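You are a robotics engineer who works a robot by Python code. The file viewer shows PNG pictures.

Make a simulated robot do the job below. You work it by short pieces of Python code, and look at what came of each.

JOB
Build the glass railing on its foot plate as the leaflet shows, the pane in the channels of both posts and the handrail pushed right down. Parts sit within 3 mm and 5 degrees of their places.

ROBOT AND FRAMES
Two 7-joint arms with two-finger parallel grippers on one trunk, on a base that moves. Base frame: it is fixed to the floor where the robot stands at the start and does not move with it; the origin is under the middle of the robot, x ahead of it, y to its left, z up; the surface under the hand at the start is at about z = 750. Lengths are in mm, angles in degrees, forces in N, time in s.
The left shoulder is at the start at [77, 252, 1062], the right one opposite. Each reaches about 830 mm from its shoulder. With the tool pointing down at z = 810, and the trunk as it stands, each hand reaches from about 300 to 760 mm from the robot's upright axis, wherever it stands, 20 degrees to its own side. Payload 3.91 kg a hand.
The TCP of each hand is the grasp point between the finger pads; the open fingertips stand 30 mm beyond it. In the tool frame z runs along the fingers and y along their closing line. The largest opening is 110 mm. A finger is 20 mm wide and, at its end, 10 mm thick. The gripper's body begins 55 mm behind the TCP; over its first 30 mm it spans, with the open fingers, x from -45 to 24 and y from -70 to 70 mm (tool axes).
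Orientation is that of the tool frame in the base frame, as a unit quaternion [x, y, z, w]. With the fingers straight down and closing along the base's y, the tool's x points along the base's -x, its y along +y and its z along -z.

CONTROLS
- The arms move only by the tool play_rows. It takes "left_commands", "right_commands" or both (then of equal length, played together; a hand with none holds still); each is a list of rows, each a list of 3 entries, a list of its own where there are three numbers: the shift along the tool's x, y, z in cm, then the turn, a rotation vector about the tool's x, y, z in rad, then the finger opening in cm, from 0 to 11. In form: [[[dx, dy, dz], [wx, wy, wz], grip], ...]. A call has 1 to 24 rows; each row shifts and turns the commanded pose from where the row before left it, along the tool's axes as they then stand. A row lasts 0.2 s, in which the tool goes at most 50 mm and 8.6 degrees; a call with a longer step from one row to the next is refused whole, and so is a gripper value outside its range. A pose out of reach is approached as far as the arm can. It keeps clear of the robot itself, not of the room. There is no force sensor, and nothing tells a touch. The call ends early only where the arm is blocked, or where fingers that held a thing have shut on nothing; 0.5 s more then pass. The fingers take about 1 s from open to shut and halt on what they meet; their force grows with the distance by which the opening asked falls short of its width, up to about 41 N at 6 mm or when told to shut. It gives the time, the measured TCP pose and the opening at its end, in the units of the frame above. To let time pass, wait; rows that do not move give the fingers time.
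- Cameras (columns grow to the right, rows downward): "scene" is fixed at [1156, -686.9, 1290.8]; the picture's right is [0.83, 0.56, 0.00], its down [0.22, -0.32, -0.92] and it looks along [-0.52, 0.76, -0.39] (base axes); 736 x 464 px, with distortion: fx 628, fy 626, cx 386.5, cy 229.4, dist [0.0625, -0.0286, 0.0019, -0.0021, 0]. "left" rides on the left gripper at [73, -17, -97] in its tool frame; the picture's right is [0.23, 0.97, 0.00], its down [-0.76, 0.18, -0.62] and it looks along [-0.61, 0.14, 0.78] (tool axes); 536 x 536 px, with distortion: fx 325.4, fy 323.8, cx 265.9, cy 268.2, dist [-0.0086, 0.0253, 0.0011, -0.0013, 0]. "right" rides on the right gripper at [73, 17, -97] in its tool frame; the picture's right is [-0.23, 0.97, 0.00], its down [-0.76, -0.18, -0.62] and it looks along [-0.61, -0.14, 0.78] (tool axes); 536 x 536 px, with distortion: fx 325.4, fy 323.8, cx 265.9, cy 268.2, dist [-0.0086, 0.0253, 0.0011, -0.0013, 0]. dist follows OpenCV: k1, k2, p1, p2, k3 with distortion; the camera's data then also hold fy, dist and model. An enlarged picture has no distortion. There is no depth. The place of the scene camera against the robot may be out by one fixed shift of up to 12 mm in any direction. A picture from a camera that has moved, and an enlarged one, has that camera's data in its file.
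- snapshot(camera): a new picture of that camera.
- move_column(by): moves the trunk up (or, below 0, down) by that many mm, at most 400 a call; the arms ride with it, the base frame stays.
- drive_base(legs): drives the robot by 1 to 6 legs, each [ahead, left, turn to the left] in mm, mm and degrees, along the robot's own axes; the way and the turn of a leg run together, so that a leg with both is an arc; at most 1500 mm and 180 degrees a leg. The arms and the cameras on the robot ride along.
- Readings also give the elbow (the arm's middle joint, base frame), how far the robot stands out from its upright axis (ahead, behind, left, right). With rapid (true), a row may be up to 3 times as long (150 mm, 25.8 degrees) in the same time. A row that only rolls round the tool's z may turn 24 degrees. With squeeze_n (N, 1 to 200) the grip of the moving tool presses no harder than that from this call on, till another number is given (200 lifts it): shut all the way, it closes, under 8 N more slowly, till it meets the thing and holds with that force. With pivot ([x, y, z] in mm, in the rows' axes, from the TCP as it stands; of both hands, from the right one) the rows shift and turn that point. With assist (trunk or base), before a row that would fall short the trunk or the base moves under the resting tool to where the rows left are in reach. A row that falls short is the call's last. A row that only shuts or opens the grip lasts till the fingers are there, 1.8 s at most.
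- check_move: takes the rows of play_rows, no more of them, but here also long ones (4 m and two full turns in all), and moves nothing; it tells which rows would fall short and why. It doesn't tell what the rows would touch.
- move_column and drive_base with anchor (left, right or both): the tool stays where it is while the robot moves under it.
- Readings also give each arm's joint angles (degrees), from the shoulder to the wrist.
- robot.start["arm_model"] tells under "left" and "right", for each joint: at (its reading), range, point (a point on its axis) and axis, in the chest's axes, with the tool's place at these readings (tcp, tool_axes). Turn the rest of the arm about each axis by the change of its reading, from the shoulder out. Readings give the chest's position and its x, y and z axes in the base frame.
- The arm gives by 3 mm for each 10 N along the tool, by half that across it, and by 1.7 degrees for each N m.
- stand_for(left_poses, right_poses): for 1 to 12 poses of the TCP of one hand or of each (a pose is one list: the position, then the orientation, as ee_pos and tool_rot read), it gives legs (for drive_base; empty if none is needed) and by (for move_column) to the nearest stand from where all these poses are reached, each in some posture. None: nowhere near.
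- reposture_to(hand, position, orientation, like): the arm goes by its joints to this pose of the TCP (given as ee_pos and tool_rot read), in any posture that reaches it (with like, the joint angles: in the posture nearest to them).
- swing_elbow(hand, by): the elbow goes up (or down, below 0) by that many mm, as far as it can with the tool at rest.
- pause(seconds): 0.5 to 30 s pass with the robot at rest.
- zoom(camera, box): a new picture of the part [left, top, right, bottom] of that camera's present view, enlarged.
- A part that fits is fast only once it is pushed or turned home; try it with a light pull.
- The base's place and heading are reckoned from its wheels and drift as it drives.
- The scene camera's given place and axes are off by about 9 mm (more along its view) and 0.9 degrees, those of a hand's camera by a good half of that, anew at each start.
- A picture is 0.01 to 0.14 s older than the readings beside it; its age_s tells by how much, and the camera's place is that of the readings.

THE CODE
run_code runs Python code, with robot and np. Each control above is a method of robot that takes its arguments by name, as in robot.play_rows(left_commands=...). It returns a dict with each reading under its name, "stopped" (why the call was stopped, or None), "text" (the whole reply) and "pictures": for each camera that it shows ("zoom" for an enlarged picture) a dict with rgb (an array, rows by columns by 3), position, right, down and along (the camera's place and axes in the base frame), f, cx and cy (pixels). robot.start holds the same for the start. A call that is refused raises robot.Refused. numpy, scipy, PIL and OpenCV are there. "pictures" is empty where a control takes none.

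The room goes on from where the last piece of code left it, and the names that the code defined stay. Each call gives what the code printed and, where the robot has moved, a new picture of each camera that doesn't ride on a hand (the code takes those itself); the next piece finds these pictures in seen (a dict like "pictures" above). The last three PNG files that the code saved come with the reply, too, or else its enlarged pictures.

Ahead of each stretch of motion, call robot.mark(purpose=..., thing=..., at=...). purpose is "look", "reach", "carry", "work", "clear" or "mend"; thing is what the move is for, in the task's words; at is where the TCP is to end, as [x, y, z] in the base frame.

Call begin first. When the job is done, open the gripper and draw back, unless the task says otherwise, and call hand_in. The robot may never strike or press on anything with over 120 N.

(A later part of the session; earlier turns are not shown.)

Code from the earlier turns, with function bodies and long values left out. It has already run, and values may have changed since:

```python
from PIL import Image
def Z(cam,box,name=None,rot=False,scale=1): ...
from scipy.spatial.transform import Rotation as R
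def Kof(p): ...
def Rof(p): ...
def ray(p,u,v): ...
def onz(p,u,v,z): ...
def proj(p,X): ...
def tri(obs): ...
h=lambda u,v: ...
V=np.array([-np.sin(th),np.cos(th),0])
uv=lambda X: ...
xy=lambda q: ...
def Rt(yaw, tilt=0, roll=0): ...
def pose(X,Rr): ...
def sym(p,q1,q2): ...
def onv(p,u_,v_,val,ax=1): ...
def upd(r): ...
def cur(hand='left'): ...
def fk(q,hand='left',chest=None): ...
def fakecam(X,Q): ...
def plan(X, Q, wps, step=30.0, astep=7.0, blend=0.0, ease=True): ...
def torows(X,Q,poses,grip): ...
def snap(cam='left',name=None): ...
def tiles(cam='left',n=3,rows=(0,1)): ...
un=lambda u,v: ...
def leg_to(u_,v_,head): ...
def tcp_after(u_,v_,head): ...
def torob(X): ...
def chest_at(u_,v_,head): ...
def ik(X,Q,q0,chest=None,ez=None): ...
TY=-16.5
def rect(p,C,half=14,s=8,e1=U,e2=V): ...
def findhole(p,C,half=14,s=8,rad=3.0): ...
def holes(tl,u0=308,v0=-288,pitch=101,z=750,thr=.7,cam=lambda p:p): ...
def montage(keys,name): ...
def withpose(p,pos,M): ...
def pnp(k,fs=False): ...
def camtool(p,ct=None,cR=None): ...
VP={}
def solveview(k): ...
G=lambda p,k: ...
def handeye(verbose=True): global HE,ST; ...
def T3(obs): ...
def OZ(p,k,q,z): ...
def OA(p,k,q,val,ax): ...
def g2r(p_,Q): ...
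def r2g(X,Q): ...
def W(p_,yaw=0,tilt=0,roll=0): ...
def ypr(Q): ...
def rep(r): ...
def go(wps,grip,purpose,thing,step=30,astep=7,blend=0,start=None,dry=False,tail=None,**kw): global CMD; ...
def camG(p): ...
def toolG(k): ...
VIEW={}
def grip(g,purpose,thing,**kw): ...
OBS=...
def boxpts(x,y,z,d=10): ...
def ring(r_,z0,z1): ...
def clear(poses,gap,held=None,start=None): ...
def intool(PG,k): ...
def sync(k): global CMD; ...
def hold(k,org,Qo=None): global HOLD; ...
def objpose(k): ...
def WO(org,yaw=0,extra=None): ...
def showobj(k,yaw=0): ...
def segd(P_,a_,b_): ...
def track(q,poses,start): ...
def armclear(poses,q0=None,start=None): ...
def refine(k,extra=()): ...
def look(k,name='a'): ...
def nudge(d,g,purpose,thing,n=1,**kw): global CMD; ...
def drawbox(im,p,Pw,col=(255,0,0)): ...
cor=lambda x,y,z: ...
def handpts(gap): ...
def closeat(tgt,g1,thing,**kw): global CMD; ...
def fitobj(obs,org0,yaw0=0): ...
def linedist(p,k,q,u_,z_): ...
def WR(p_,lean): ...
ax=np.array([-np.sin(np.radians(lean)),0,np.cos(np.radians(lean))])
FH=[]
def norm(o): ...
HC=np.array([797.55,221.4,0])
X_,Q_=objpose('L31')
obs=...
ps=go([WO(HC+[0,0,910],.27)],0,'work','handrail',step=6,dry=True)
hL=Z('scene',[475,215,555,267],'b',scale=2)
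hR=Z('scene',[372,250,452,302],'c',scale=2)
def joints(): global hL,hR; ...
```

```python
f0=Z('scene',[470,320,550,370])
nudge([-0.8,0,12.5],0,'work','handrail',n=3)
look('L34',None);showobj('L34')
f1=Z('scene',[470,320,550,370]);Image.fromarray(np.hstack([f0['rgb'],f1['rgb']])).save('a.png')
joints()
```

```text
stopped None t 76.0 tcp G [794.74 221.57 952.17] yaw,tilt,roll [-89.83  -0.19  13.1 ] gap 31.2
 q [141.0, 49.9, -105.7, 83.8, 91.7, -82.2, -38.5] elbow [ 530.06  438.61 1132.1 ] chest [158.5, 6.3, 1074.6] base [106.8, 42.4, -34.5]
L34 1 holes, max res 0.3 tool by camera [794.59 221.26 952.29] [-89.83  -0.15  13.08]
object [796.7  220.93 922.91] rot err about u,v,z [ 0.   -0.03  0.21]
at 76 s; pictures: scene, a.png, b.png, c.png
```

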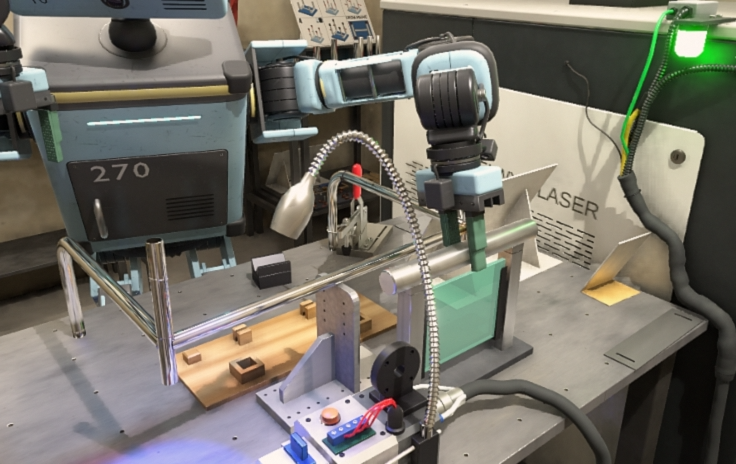

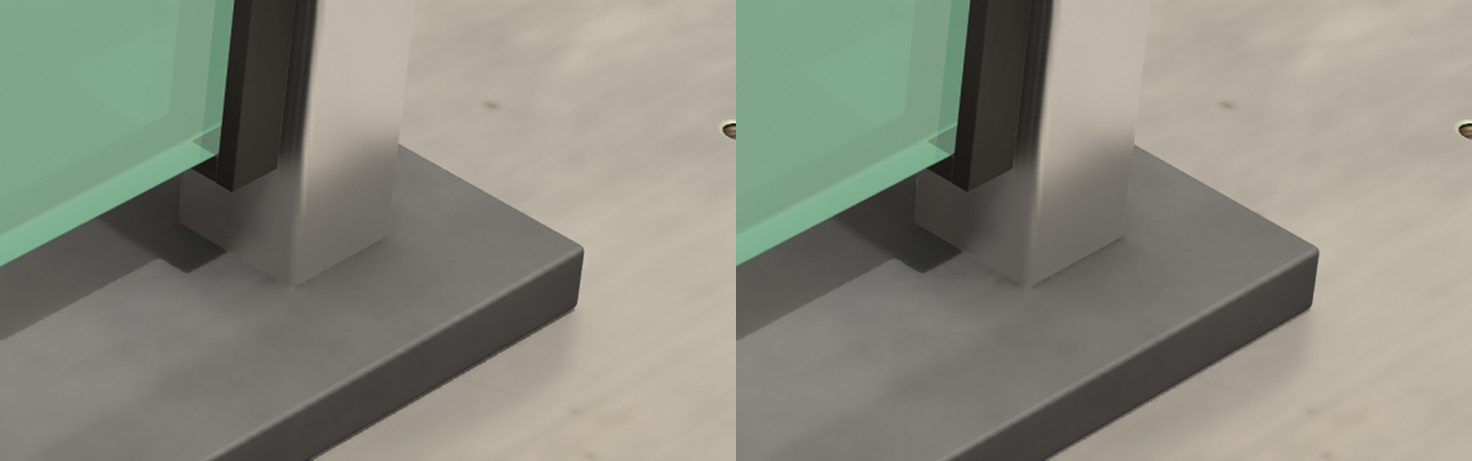

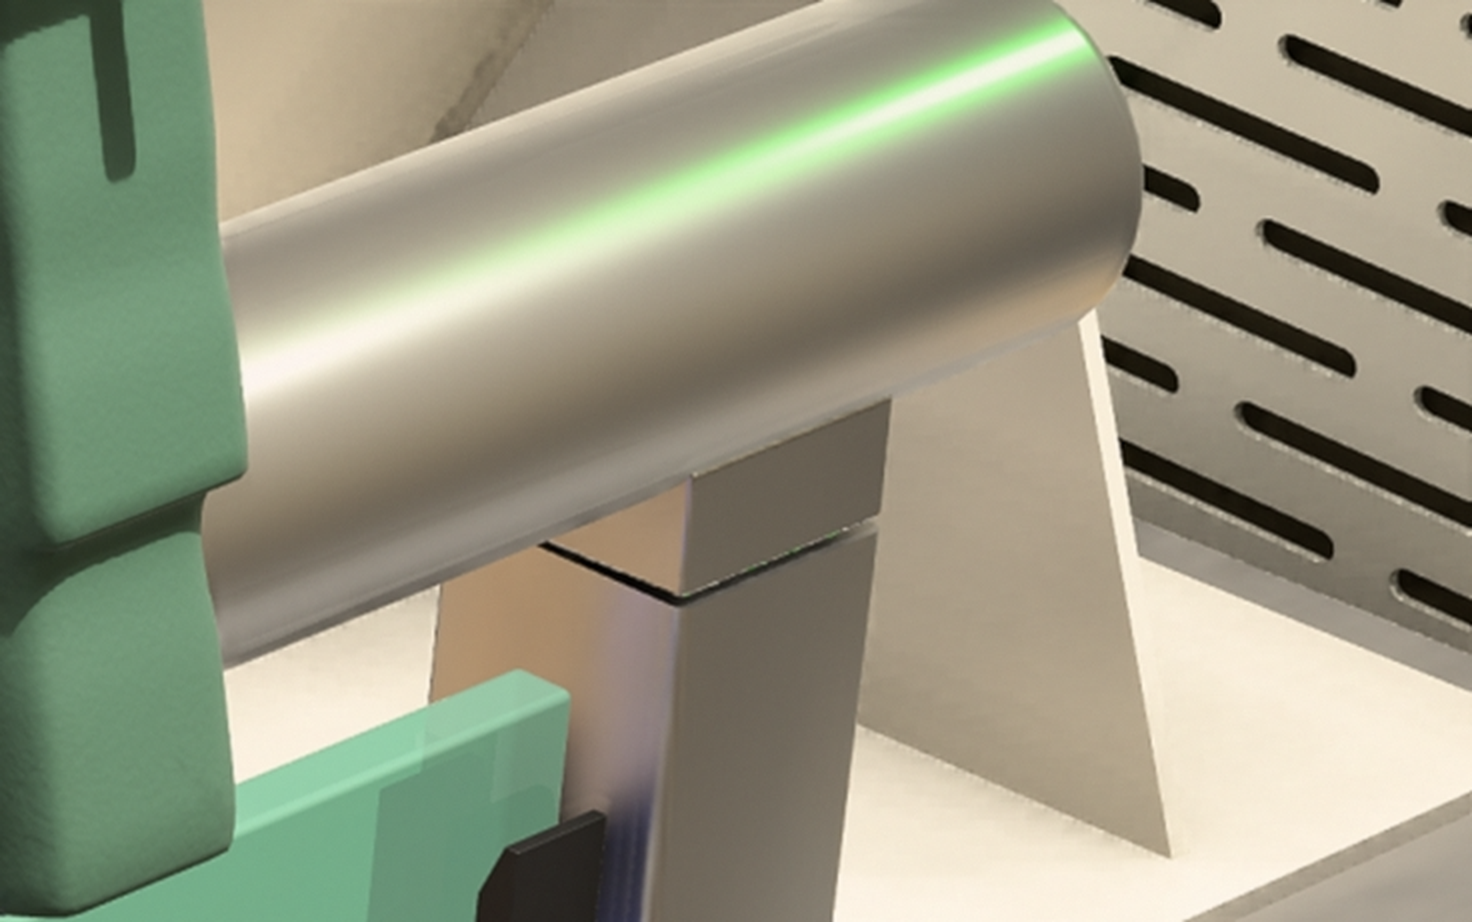

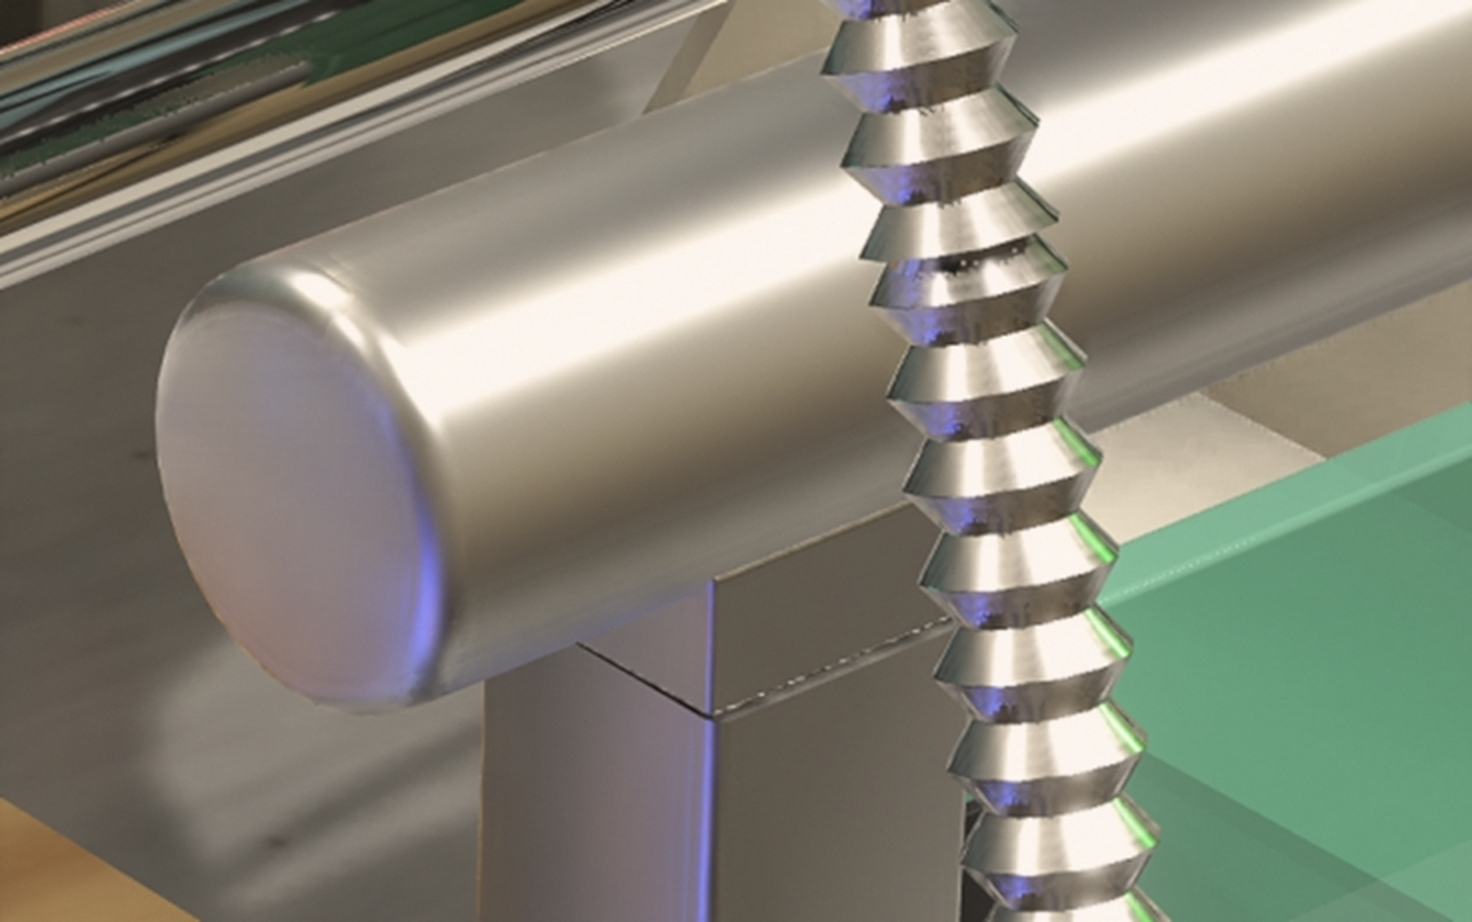

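```python
nudge([0,0,2.0],0,'work','handrail')
look('L35',None);showobj('L35')
f2=Z('scene',[470,320,550,370]);Image.fromarray(np.hstack([f1['rgb'],f2['rgb']])).save('a.png')
joints()
```

```text
stopped None t 76.7 tcp G [794.11 220.87 956.17] yaw,tilt,roll [-89.83  -0.19  13.1 ] gap 31.2
 q [141.3, 49.8, -105.5, 83.7, 91.8, -82.5, -38.5] elbow [ 530.49  439.26 1135.1 ] chest [158.5, 6.3, 1074.7] base [106.8, 42.4, -34.4]
L35 1 holes, max res 0.4 tool by camera [794.45 220.87 956.16] [-89.82  -0.19  13.14]
object [796.6  220.56 926.78] rot err about u,v,z [ 0.04 -0.09  0.22]
at 77 s; pictures: scene, a.png, b.png, c.png
```

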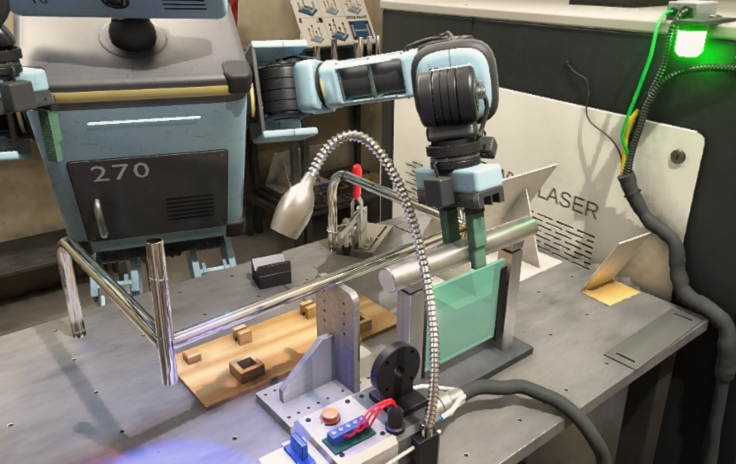

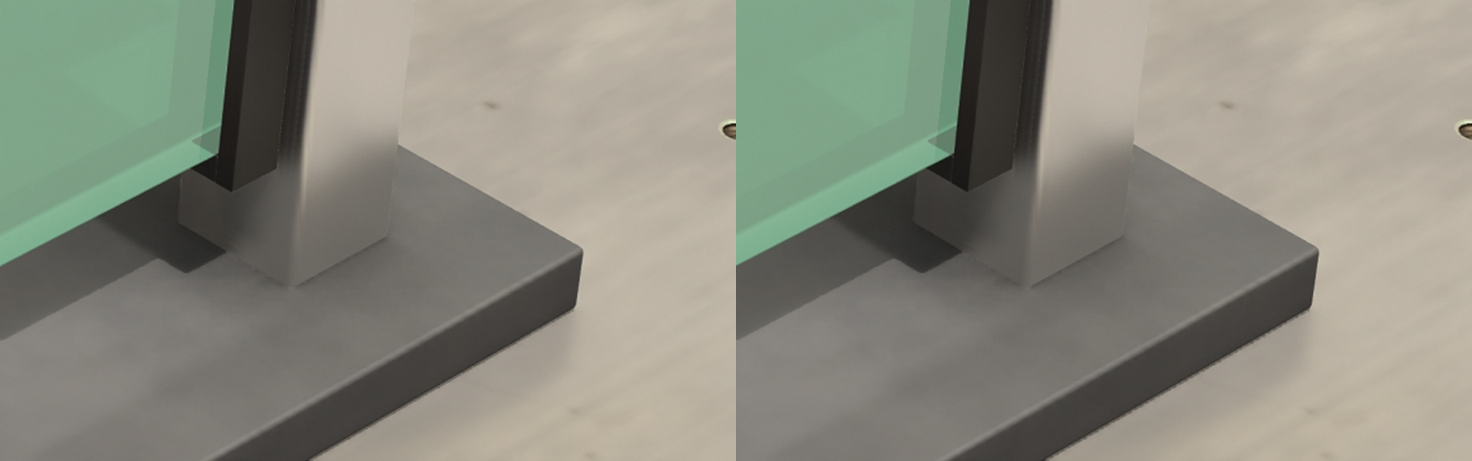

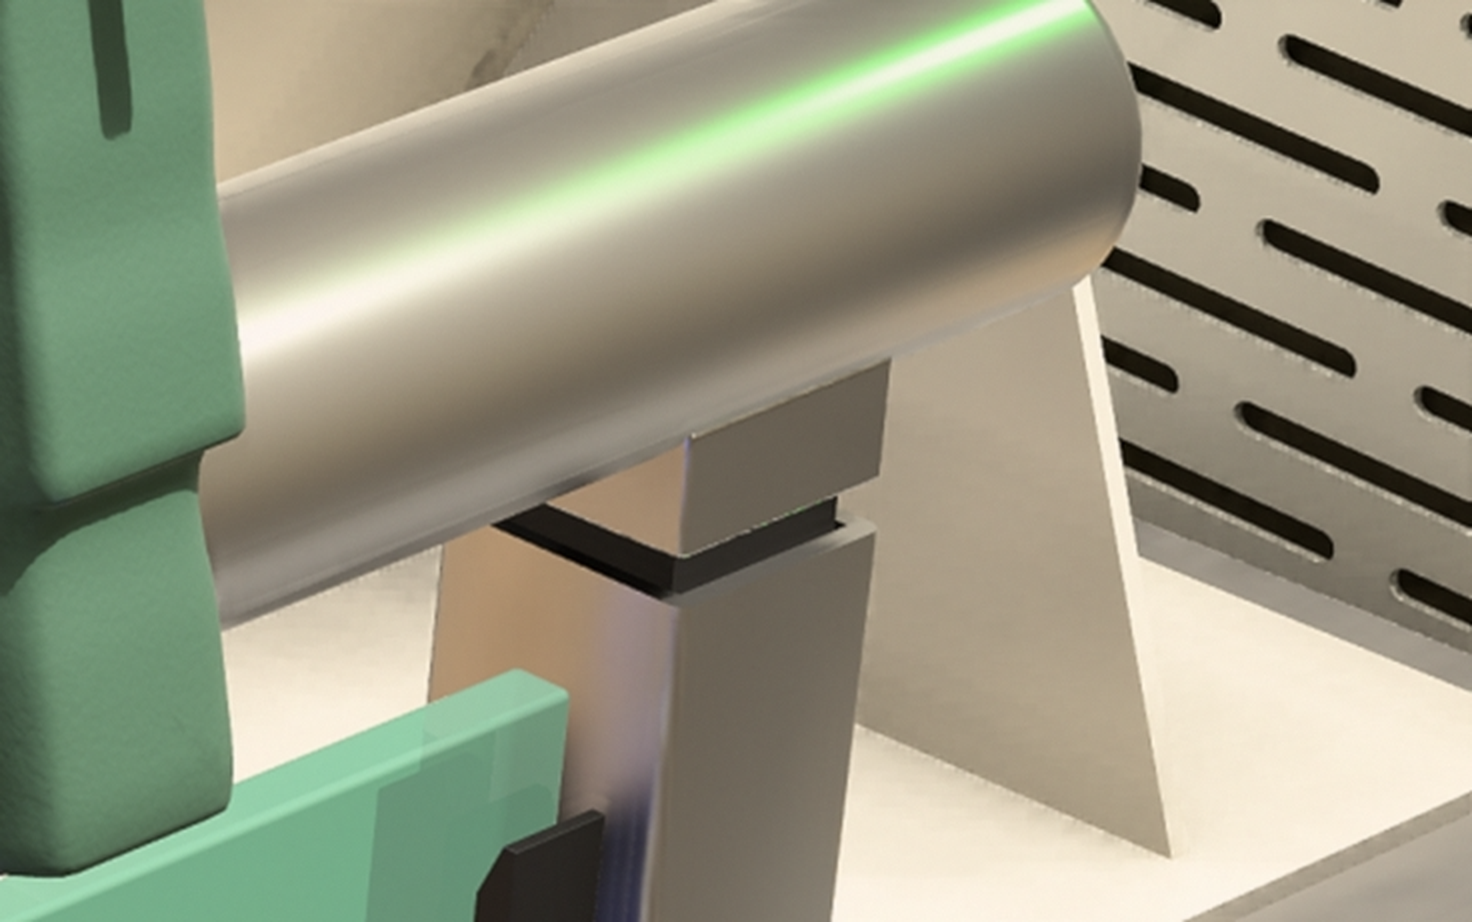

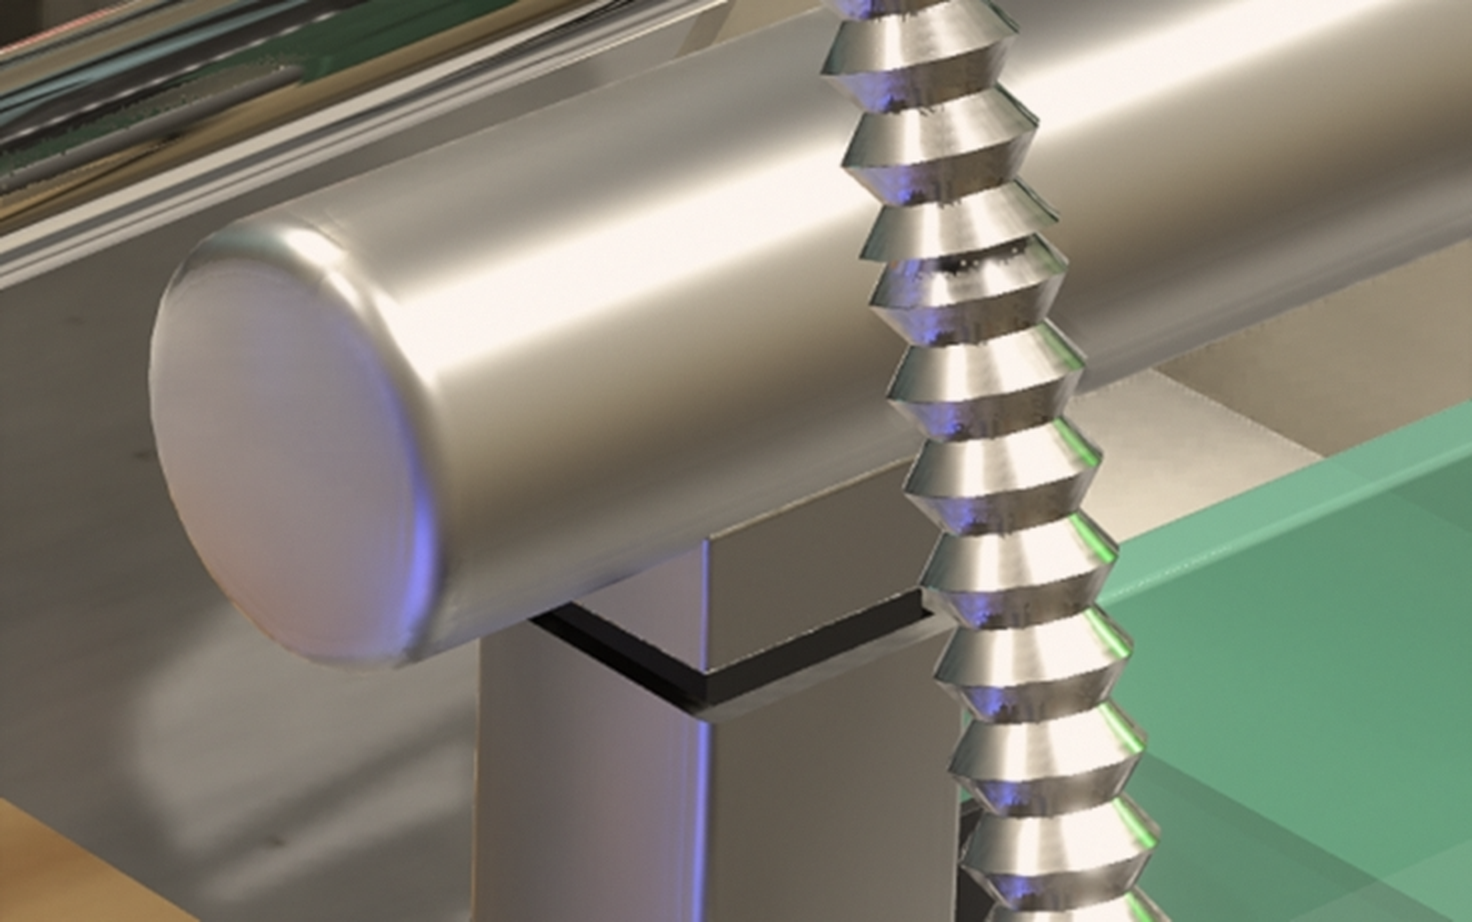

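```python
nudge([0.8,0,-14.5],0,'work','handrail',n=4)
look('L36',None);showobj('L36')
gA=[Z('scene',[492,240,532,265]),Z('scene',[390,280,430,305])]
nudge([-0.8,0,12.5],0,'work','handrail',n=3)
look('L37',None);showobj('L37')
gB=[Z('scene',[492,240,532,265]),Z('scene',[390,280,430,305])]
Image.fromarray(np.vstack([np.hstack([p['rgb'] for p in g_]) for g_ in (gA,gB)])).save('a.png')
```

```text
stopped None t 77.9 tcp G [792.93 222.09 952.17] yaw,tilt,roll [-89.83  -0.24  13.42] gap 31.2
 q [140.6, 49.9, -105.3, 84.0, 91.1, -82.1, -38.2] elbow [ 531.55  440.61 1129.  ] chest [155.9, 6.4, 1073.4] base [106.7, 42.4, -34.4]
L36 1 holes, max res 1.1 tool by camera [793.06 221.13 952.5 ] [-89.81  -0.12  13.42]
object [795.36 220.79 923.13] rot err about u,v,z [-0.03 -0.38  0.23]
stopped None t 78.9 tcp G [793.24 222.07 952.47] yaw,tilt,roll [-89.75  -0.09  13.02] gap 31.2
 q [140.6, 50.1, -104.9, 83.9, 91.4, -82.5, -38.5] elbow [ 531.85  441.01 1128.7 ] chest [157.6, 6.4, 1073.1] base [106.8, 42.4, -34.5]
L37 1 holes, max res 0.9 tool by camera [794.22 221.67 952.59] [-89.72  -0.04  13.13]
object [796.36 221.29 923.22] rot err about u,v,z [-0.11 -0.08  0.32]
at 80 s; pictures: scene, a.png
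```

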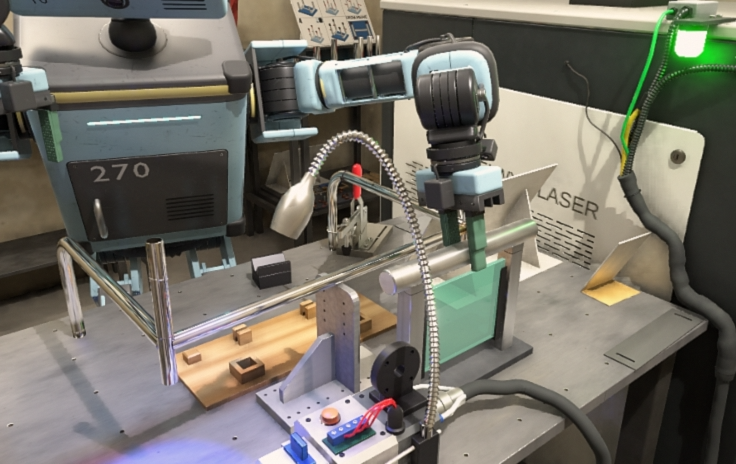

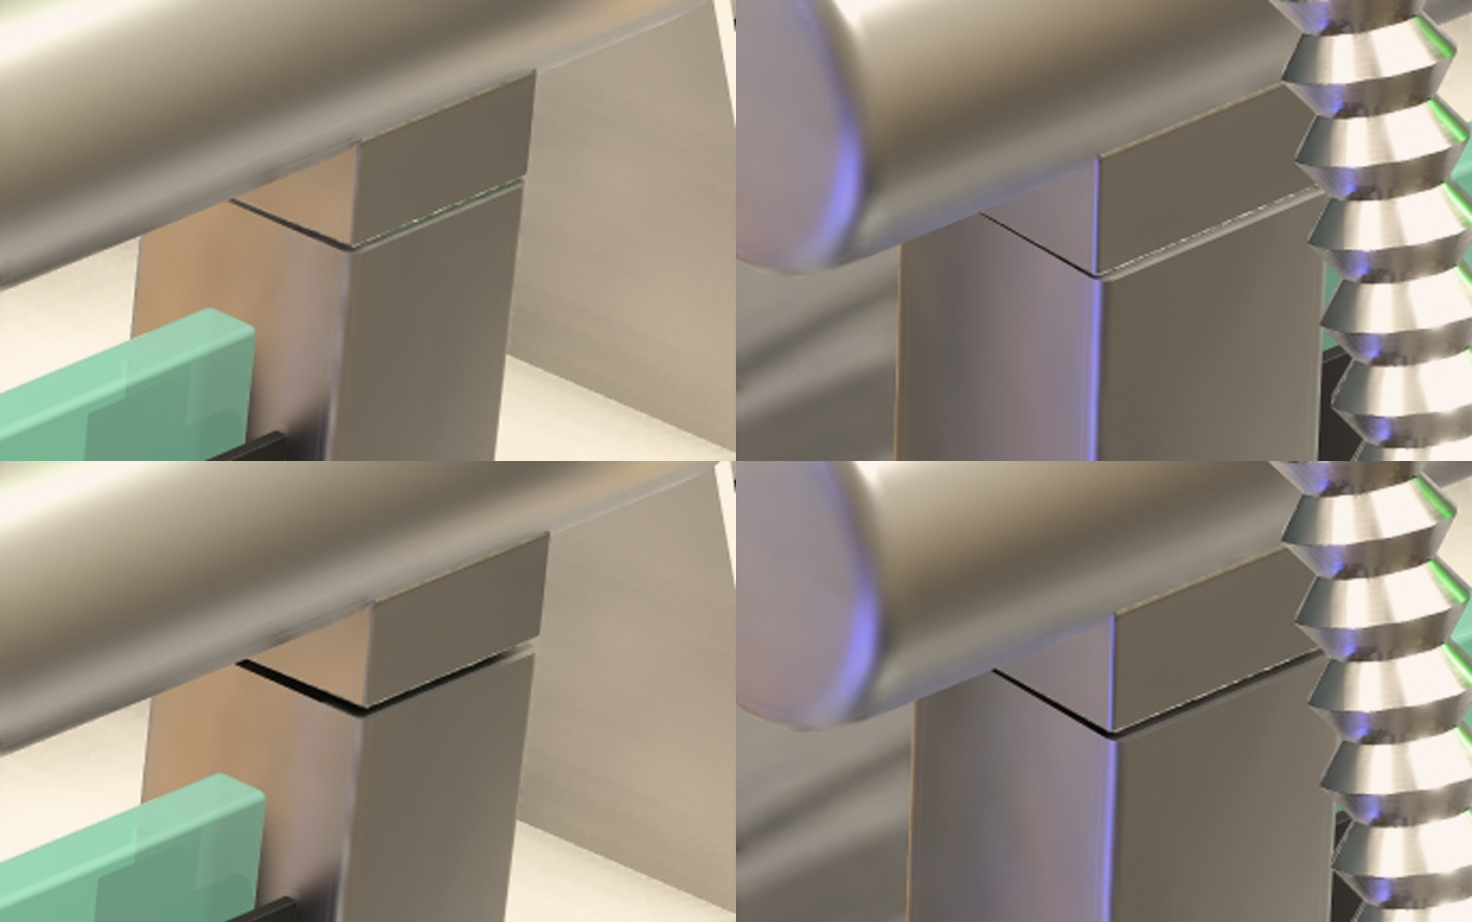

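```python
sync('L37')
go([WO((797.5,221.3,945),.3,(0,0.8,0))],0,'work','handrail',step=10,tail=([WO((797.6,221.3,932),.3,(0,0.8,0))],5))
look('L38',None);showobj('L38')
X_,Q_=objpose('L38')
if X_[2]<936:
    sync('L38')
    go([WO((797.4,221.3,923),.25,(0,0.8,0)),WO((798.8,221.3,903),.25,(0,1.1,0))],0,'work','handrail',step=4.5)
    look('L39',None);showobj('L39')
gC=[Z('scene',[492,240,532,265]),Z('scene',[390,280,430,305])]
Image.fromarray(np.vstack([np.hstack([p['rgb'] for p in g_]) for g_ in (gA,gC)])).save('a.png')
ov=Z('scene',[365,200,565,385],'b',scale=2)
```

```text
8 rows: every row is in reach
stopped None t 81.6 tcp G [796.62 221.91 963.17] yaw,tilt,roll [-89.78  -0.54  12.05] gap 31.2
 q [140.7, 49.1, -103.7, 81.9, 92.2, -84.8, -39.6] elbow [ 534.49  432.1  1131.6 ] chest [157.7, 6.5, 1073.3] base [106.8, 42.4, -34.4]
L38 1 holes, max res 0.6 tool by camera [796.24 221.21 963.43] [-89.77  -0.44  12.  ]
object [797.81 221.04 934.01] rot err about u,v,z [0.29 1.04 0.27]
8 rows: every row is in reach
stopped None t 83.4 tcp G [795.36 221.23 951.97] yaw,tilt,roll [-89.63   0.29  12.75] gap 31.2
 q [140.6, 49.5, -105.4, 82.5, 92.2, -82.0, -39.3] elbow [ 533.74  438.13 1129.2 ] chest [155.9, 6.8, 1072.7] base [106.8, 42.4, -34.4]
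L39 1 holes, max res 0.2 tool by camera [795.54 221.07 952.02] [-89.62   0.31  12.77]
object [797.5  220.51 922.63] rot err about u,v,z [-0.46  0.28  0.42]
at 84 s; pictures: scene, a.png, b.png
```

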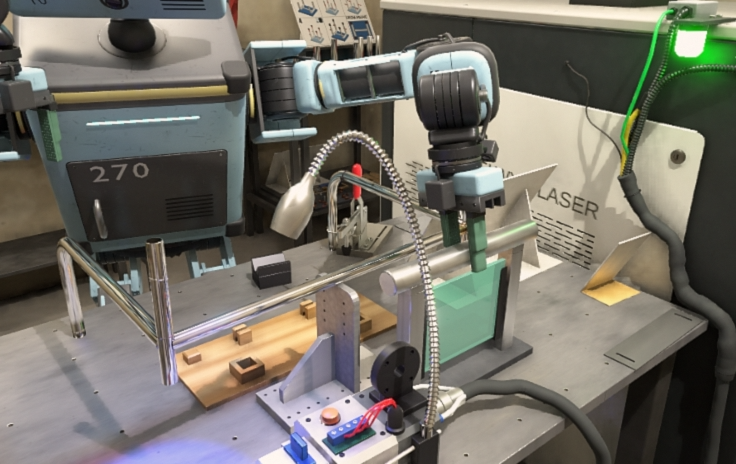

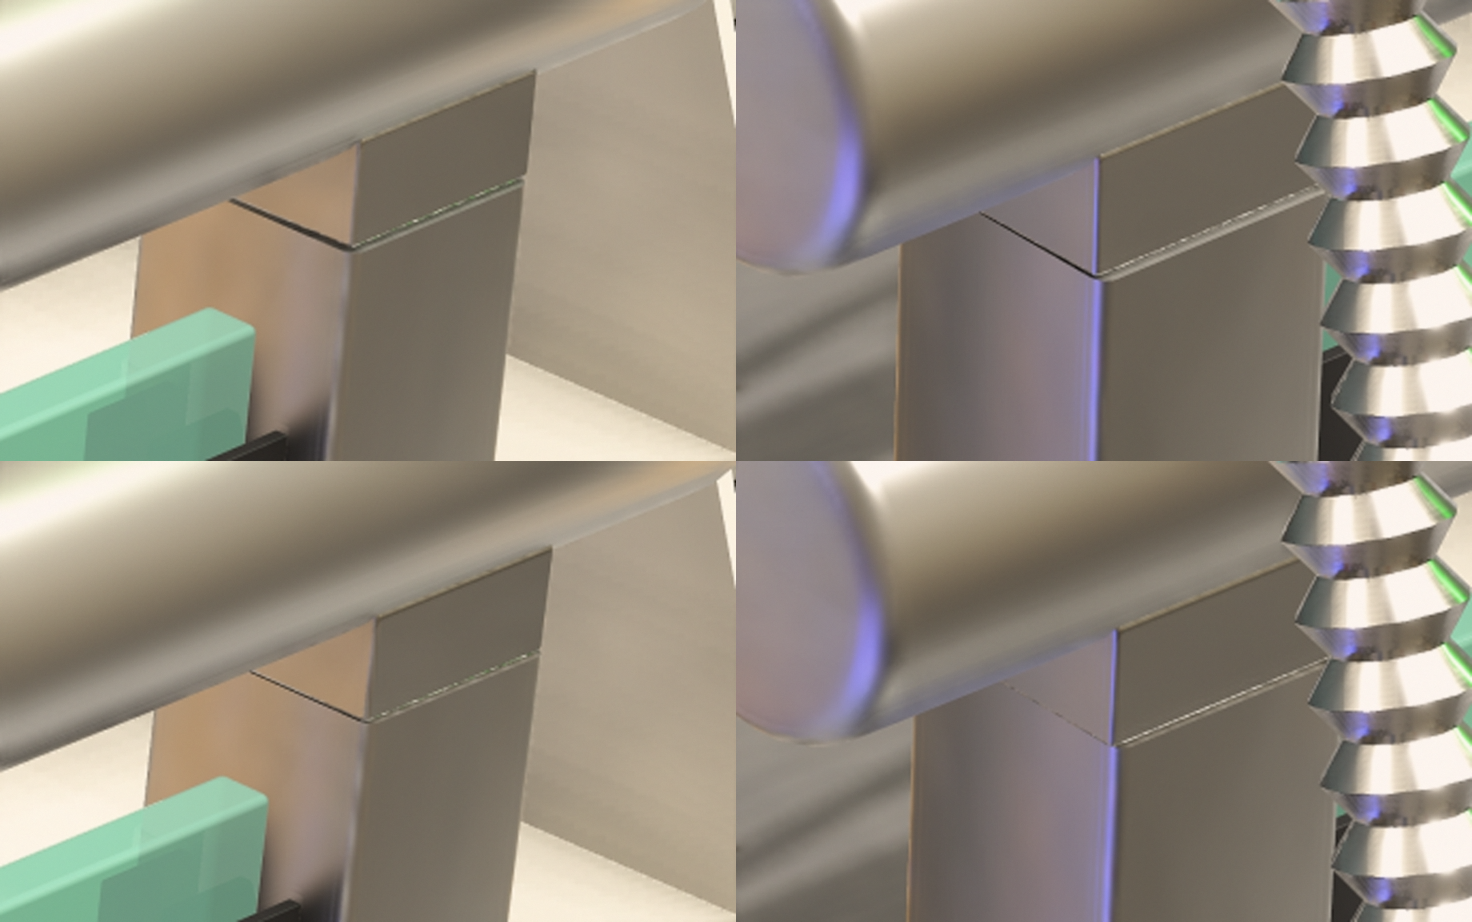

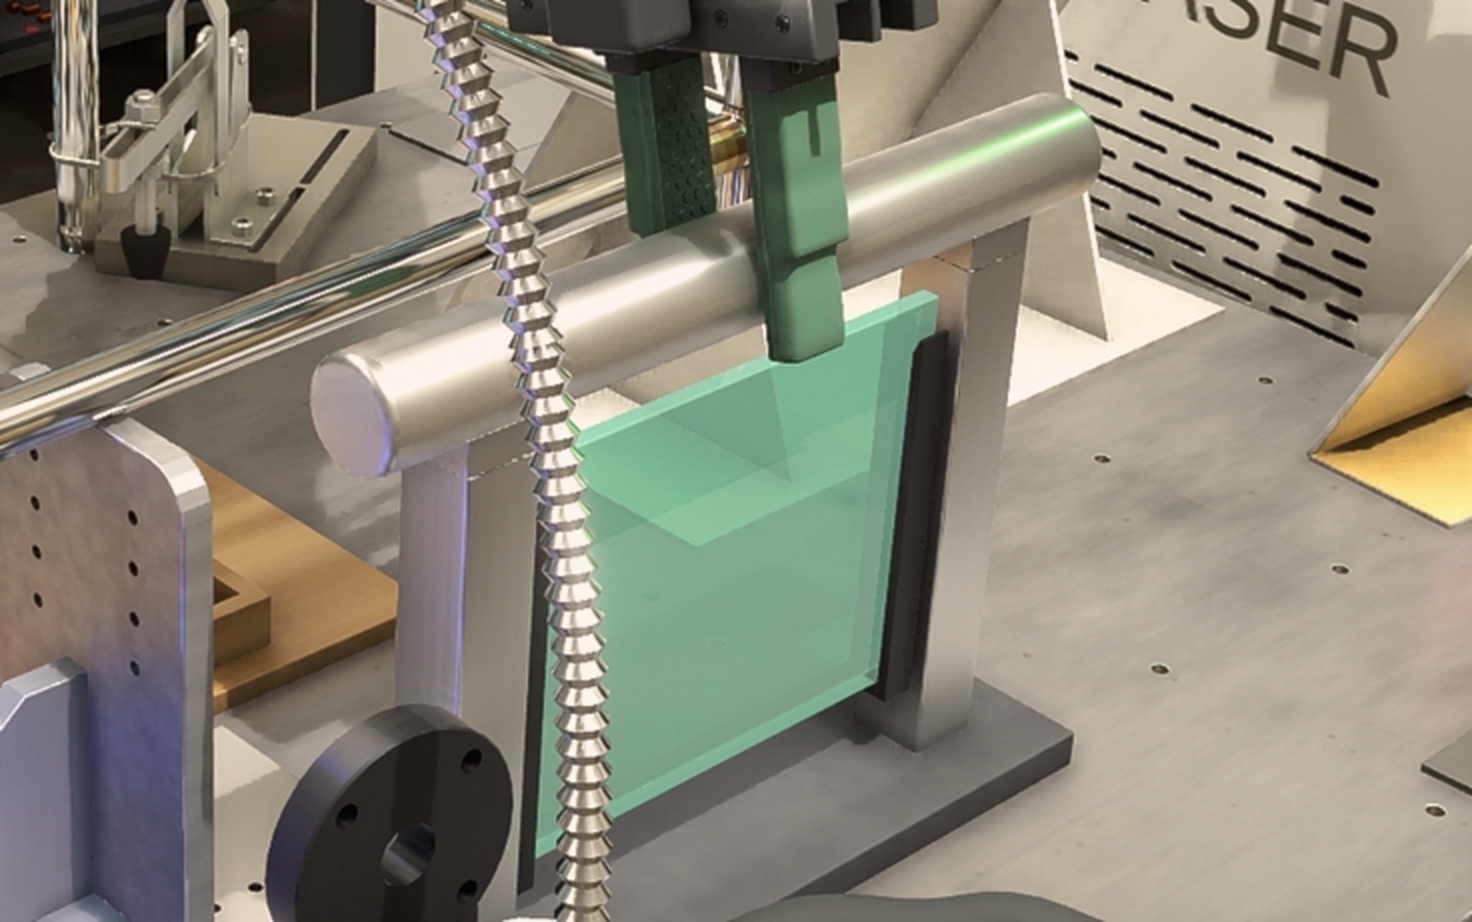

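```python
go([WO((797.6,221.3,925.0),.25,(0,0.9,0))],0,'work','handrail',step=7)
look('L40',None);showobj('L40')
gD=[Z('scene',[492,240,532,265]),Z('scene',[390,280,430,305])]
Image.fromarray(np.vstack([np.hstack([p['rgb'] for p in g_]) for g_ in (gC,gD)])).save('a.png')
f3=Z('scene',[470,320,550,370]);Image.fromarray(np.hstack([f1['rgb'],f3['rgb']])).save('b.png')
```

```text
5 rows: every row is in reach
stopped None t 84.8 tcp G [794.02 223.34 953.07] yaw,tilt,roll [-89.69   0.21  12.08] gap 31.5
 q [140.7, 49.9, -104.8, 82.9, 92.5, -83.0, -39.2] elbow [ 529.68  439.54 1127.3 ] chest [159.0, 4.9, 1071.4] base [106.7, 42.4, -34.5]
L40 1 holes, max res 0.9 tool by camera [794.41 222.63 953.31] [-89.67   0.3   12.12]
object [796.03 222.07 923.9 ] rot err about u,v,z [-0.45  0.93  0.37]
at 85 s; pictures: scene, a.png, b.png
```

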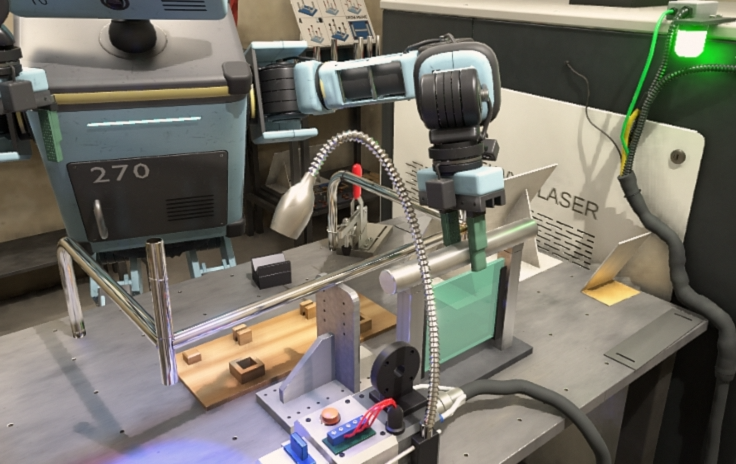

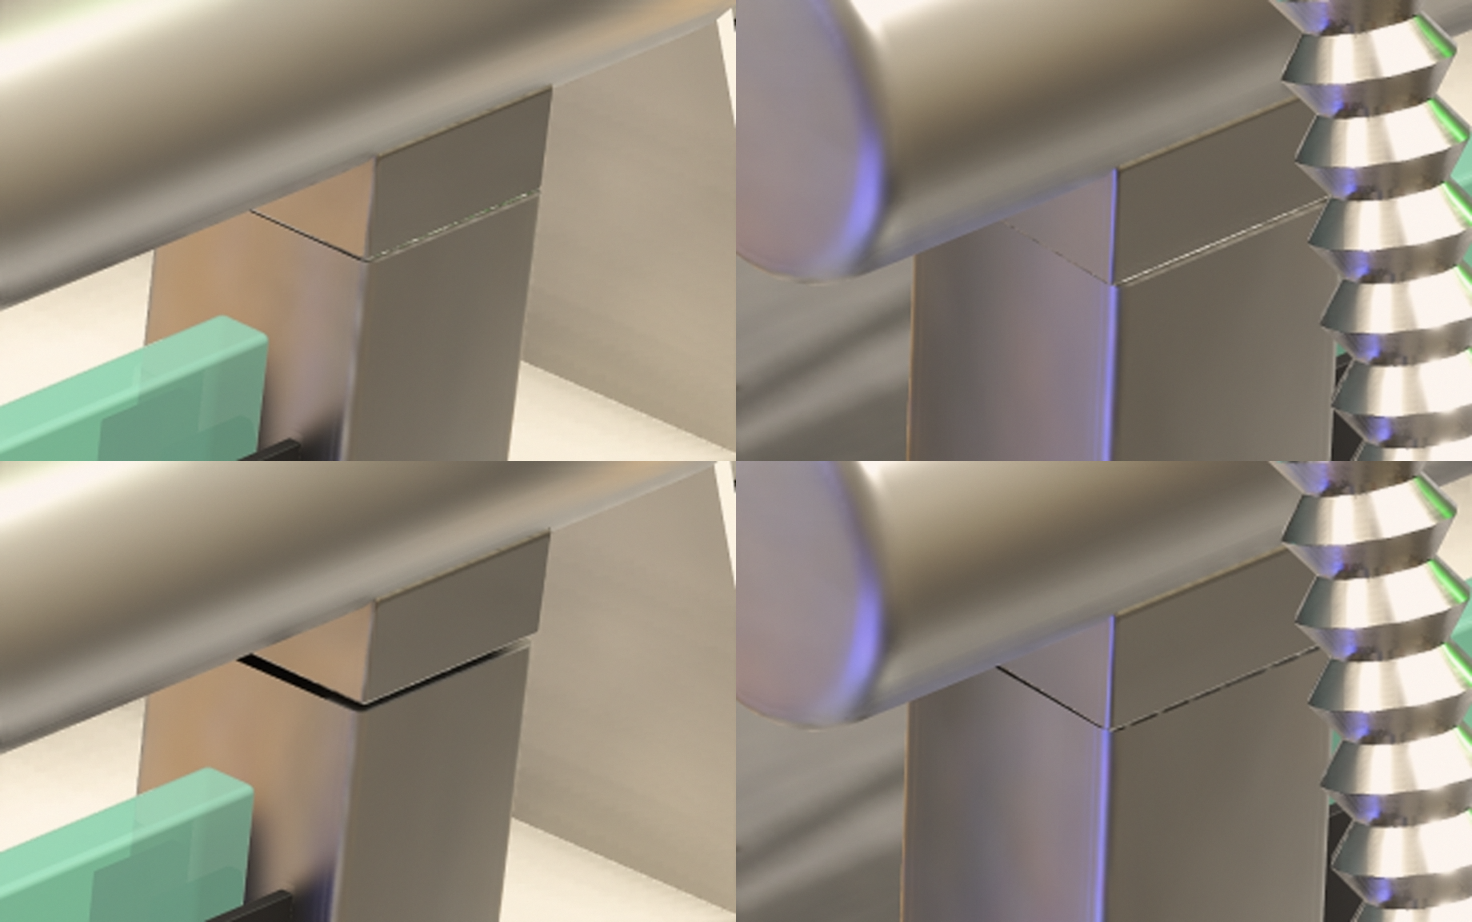

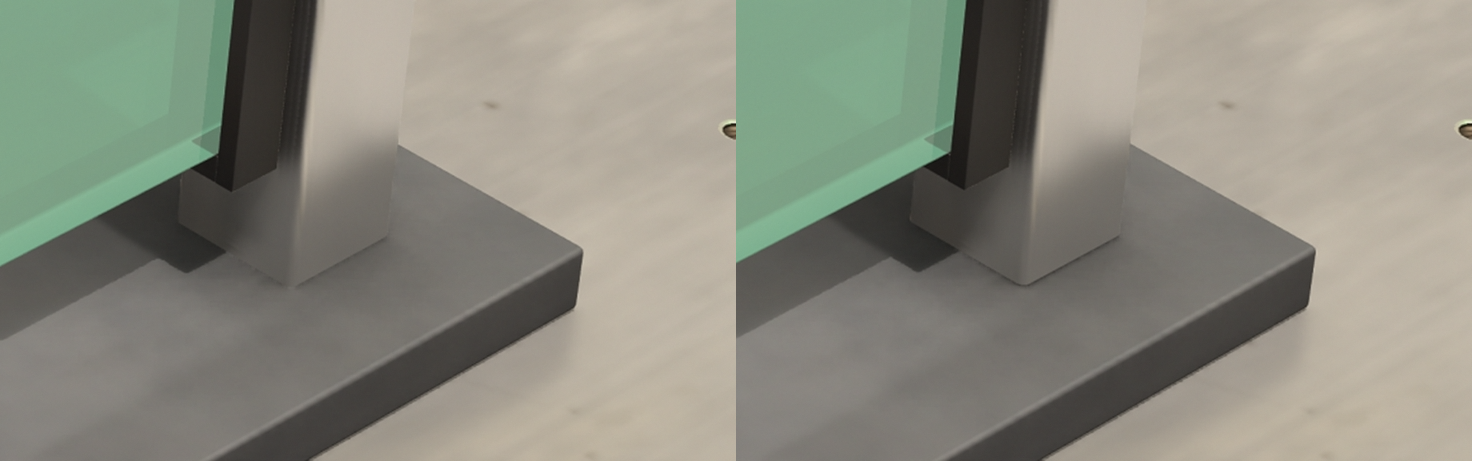

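```python
nudge([0.8,-0.5,2.0],0,'work','handrail')
look('L41',None);showobj('L41')
gE=[Z('scene',[492,240,532,265]),Z('scene',[390,280,430,305])]
Image.fromarray(np.vstack([np.hstack([p['rgb'] for p in g_]) for g_ in (gD,gE)])).save('a.png')
f4=Z('scene',[470,320,550,370]);Image.fromarray(np.hstack([f3['rgb'],f4['rgb']])).save('b.png')
```

```text
stopped None t 85.5 tcp G [794.96 221.53 955.27] yaw,tilt,roll [-89.84   0.03  12.05] gap 31.5
 q [140.8, 49.4, -104.7, 82.3, 92.6, -83.4, -39.5] elbow [ 533.93  438.92 1128.6 ] chest [159.0, 4.8, 1071.5] base [106.8, 42.4, -34.4]
L41 1 holes, max res 0.7 tool by camera [795.66 221.37 955.31] [-89.81   0.05  12.13]
object [797.29 220.93 925.9 ] rot err about u,v,z [-0.2   0.91  0.23]
at 86 s; pictures: scene, a.png, b.png
```

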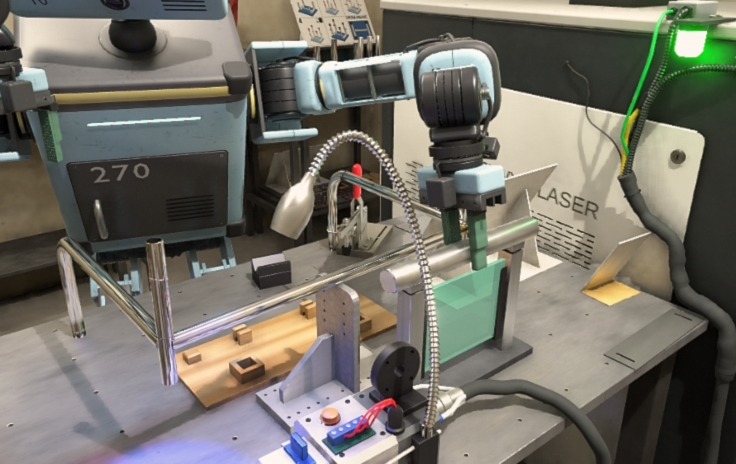

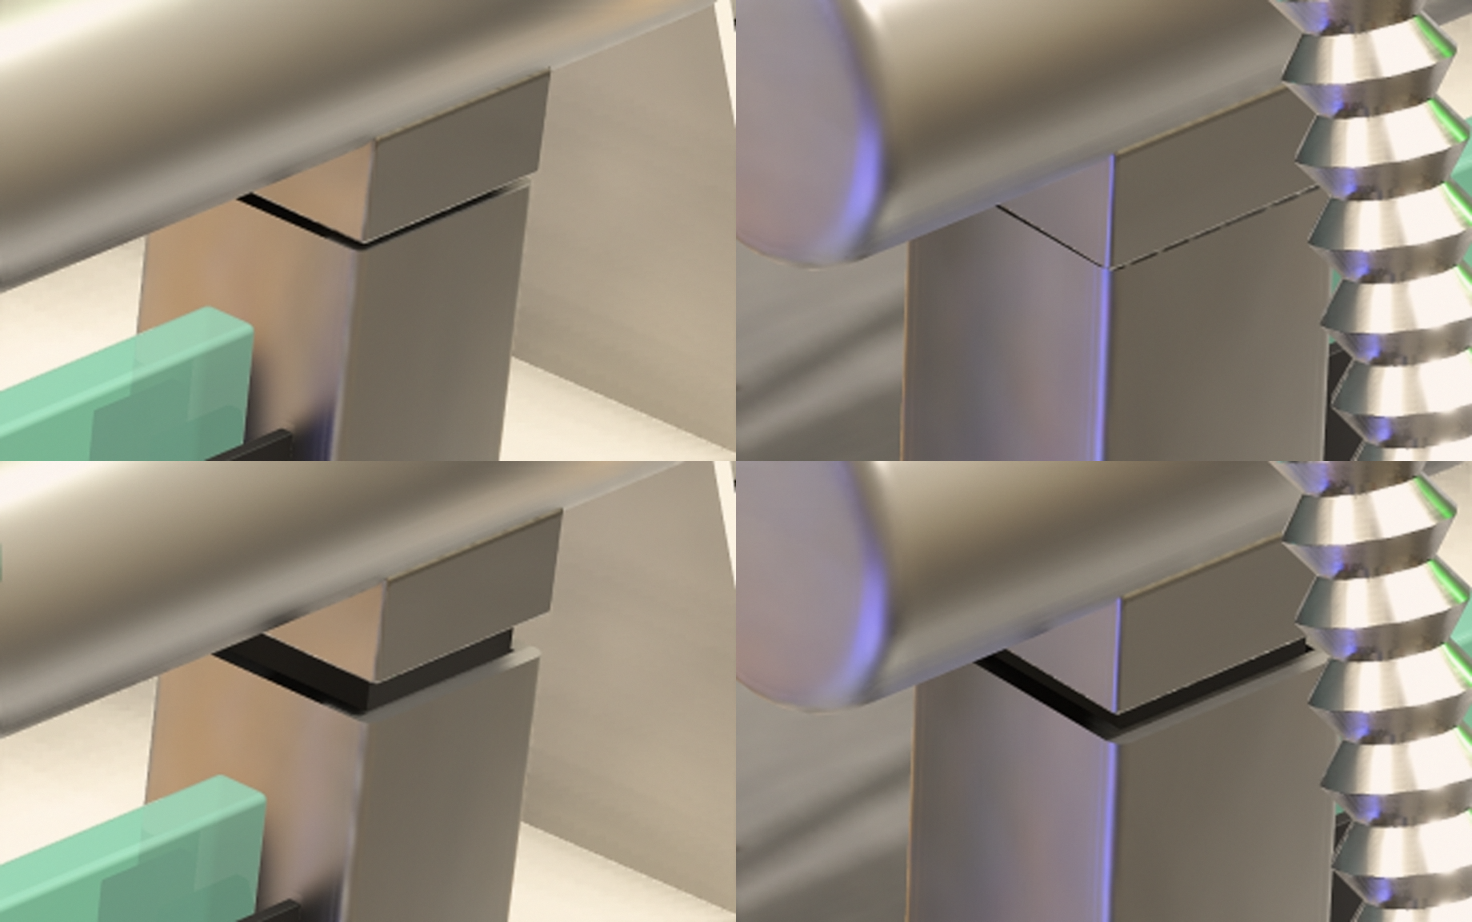

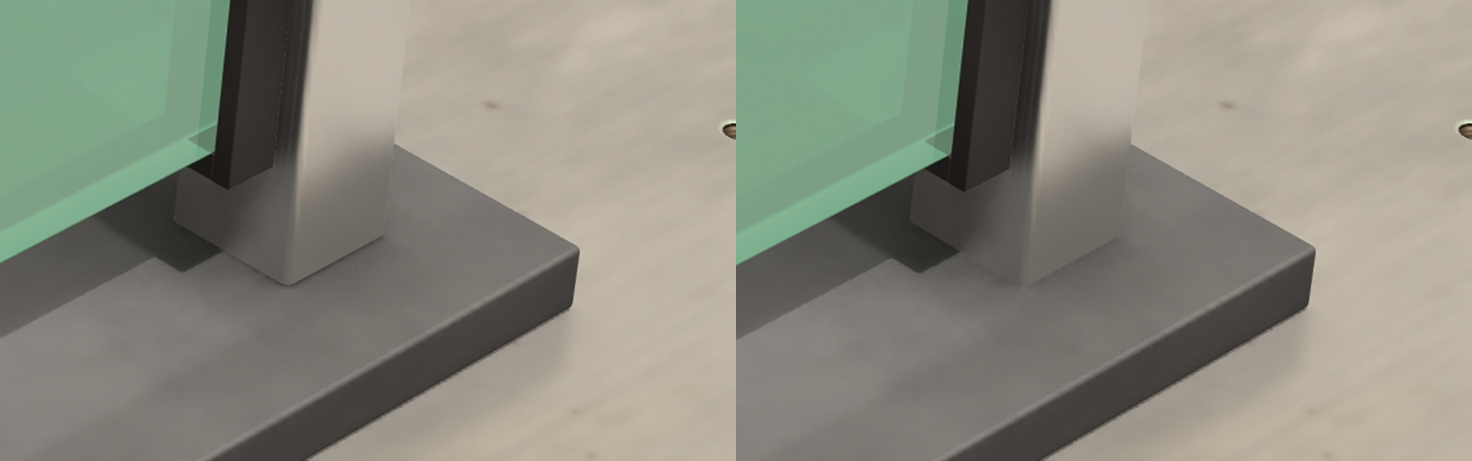

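```python
sync('L41')
go([WO((798.0,221.2,914),.25,(0,1.1,0))],0,'work','handrail',step=4)
look('L42',None);showobj('L42')
nudge([-0.4,0,7.5],0,'clear','handrail',n=2)
grip(6.0,'clear','handrail')
look('L43',None);Xg,Qg=sync('L43')
OBS['rail']=[((798,86,944),(798,356,944),16)]
wps=[g2r(Xg+ax*75,Qg),WR((640,215,1060),8)]
wps[1]=g2r((660,220,1055),R.from_rotvec(-V*np.radians(10))*Rt(TY-50))
ps=go(wps,(6,11,4),'clear','handrail',step=30,blend=14,dry=True);clear(ps,60);clear(ps,110);armclear(ps)
gF=[Z('scene',[492,240,532,265]),Z('scene',[390,280,430,305])]
Image.fromarray(np.vstack([np.hstack([p['rgb'] for p in g_]) for g_ in (gC,gF)])).save('a.png')
```

```text
4 rows: every row is in reach
stopped None t 86.6 tcp G [796.9  220.94 953.67] yaw,tilt,roll [-89.63   0.22  12.66] gap 31.5
 q [140.1, 49.6, -104.4, 82.6, 91.9, -82.7, -39.3] elbow [ 531.53  435.39 1126.  ] chest [156.4, 6.3, 1072.3] base [106.8, 42.4, -34.4]
L42 1 holes, max res 0.8 tool by camera [796.36 221.5  953.48] [-89.65   0.15  12.6 ]
object [798.23 221.03 924.09] rot err about u,v,z [-0.3   0.45  0.39]
stopped None t 87.5 tcp G [797.04 221.19 953.87] yaw,tilt,roll [-89.69   0.14  11.99] gap 31.5
 q [140.2, 49.6, -104.2, 82.4, 92.2, -83.2, -39.5] elbow [ 536.94  435.43 1126.2 ] chest [157.9, 6.2, 1072.1] base [106.8, 42.4, -34.5]
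stopped None t 88.8 tcp G [794.9  223.18 953.27] yaw,tilt,roll [-89.65  -0.22  12.26] gap 60.0
 q [140.2, 49.5, -104.3, 82.5, 91.8, -83.4, -39.2] elbow [ 533.45  437.   1127.6 ] chest [157.5, 6.4, 1072.3] base [106.8, 42.4, -34.4]
L43 1 holes, max res 1.3 tool by camera [795.98 222.37 953.51] [-89.6   -0.12  12.38]
10 rows: every row is in reach
{'cross': (35, 0), 'stubL': (37, 0), 'pane': (23, 0), 'rail': (14, 1)}
{'cross': (10, 0), 'stubL': (37, 0), 'pane': (44, 0), 'rail': (39, 1)}
arm {'stubL': (66, 0)} end q [ 156.   58. -100.  107.  103.  -98.   17.] elbow [ 488.  487. 1167.] limit margin [ 14.  73.  43.  37.  61.  17. 133.]
at 89 s; pictures: scene, a.png
```

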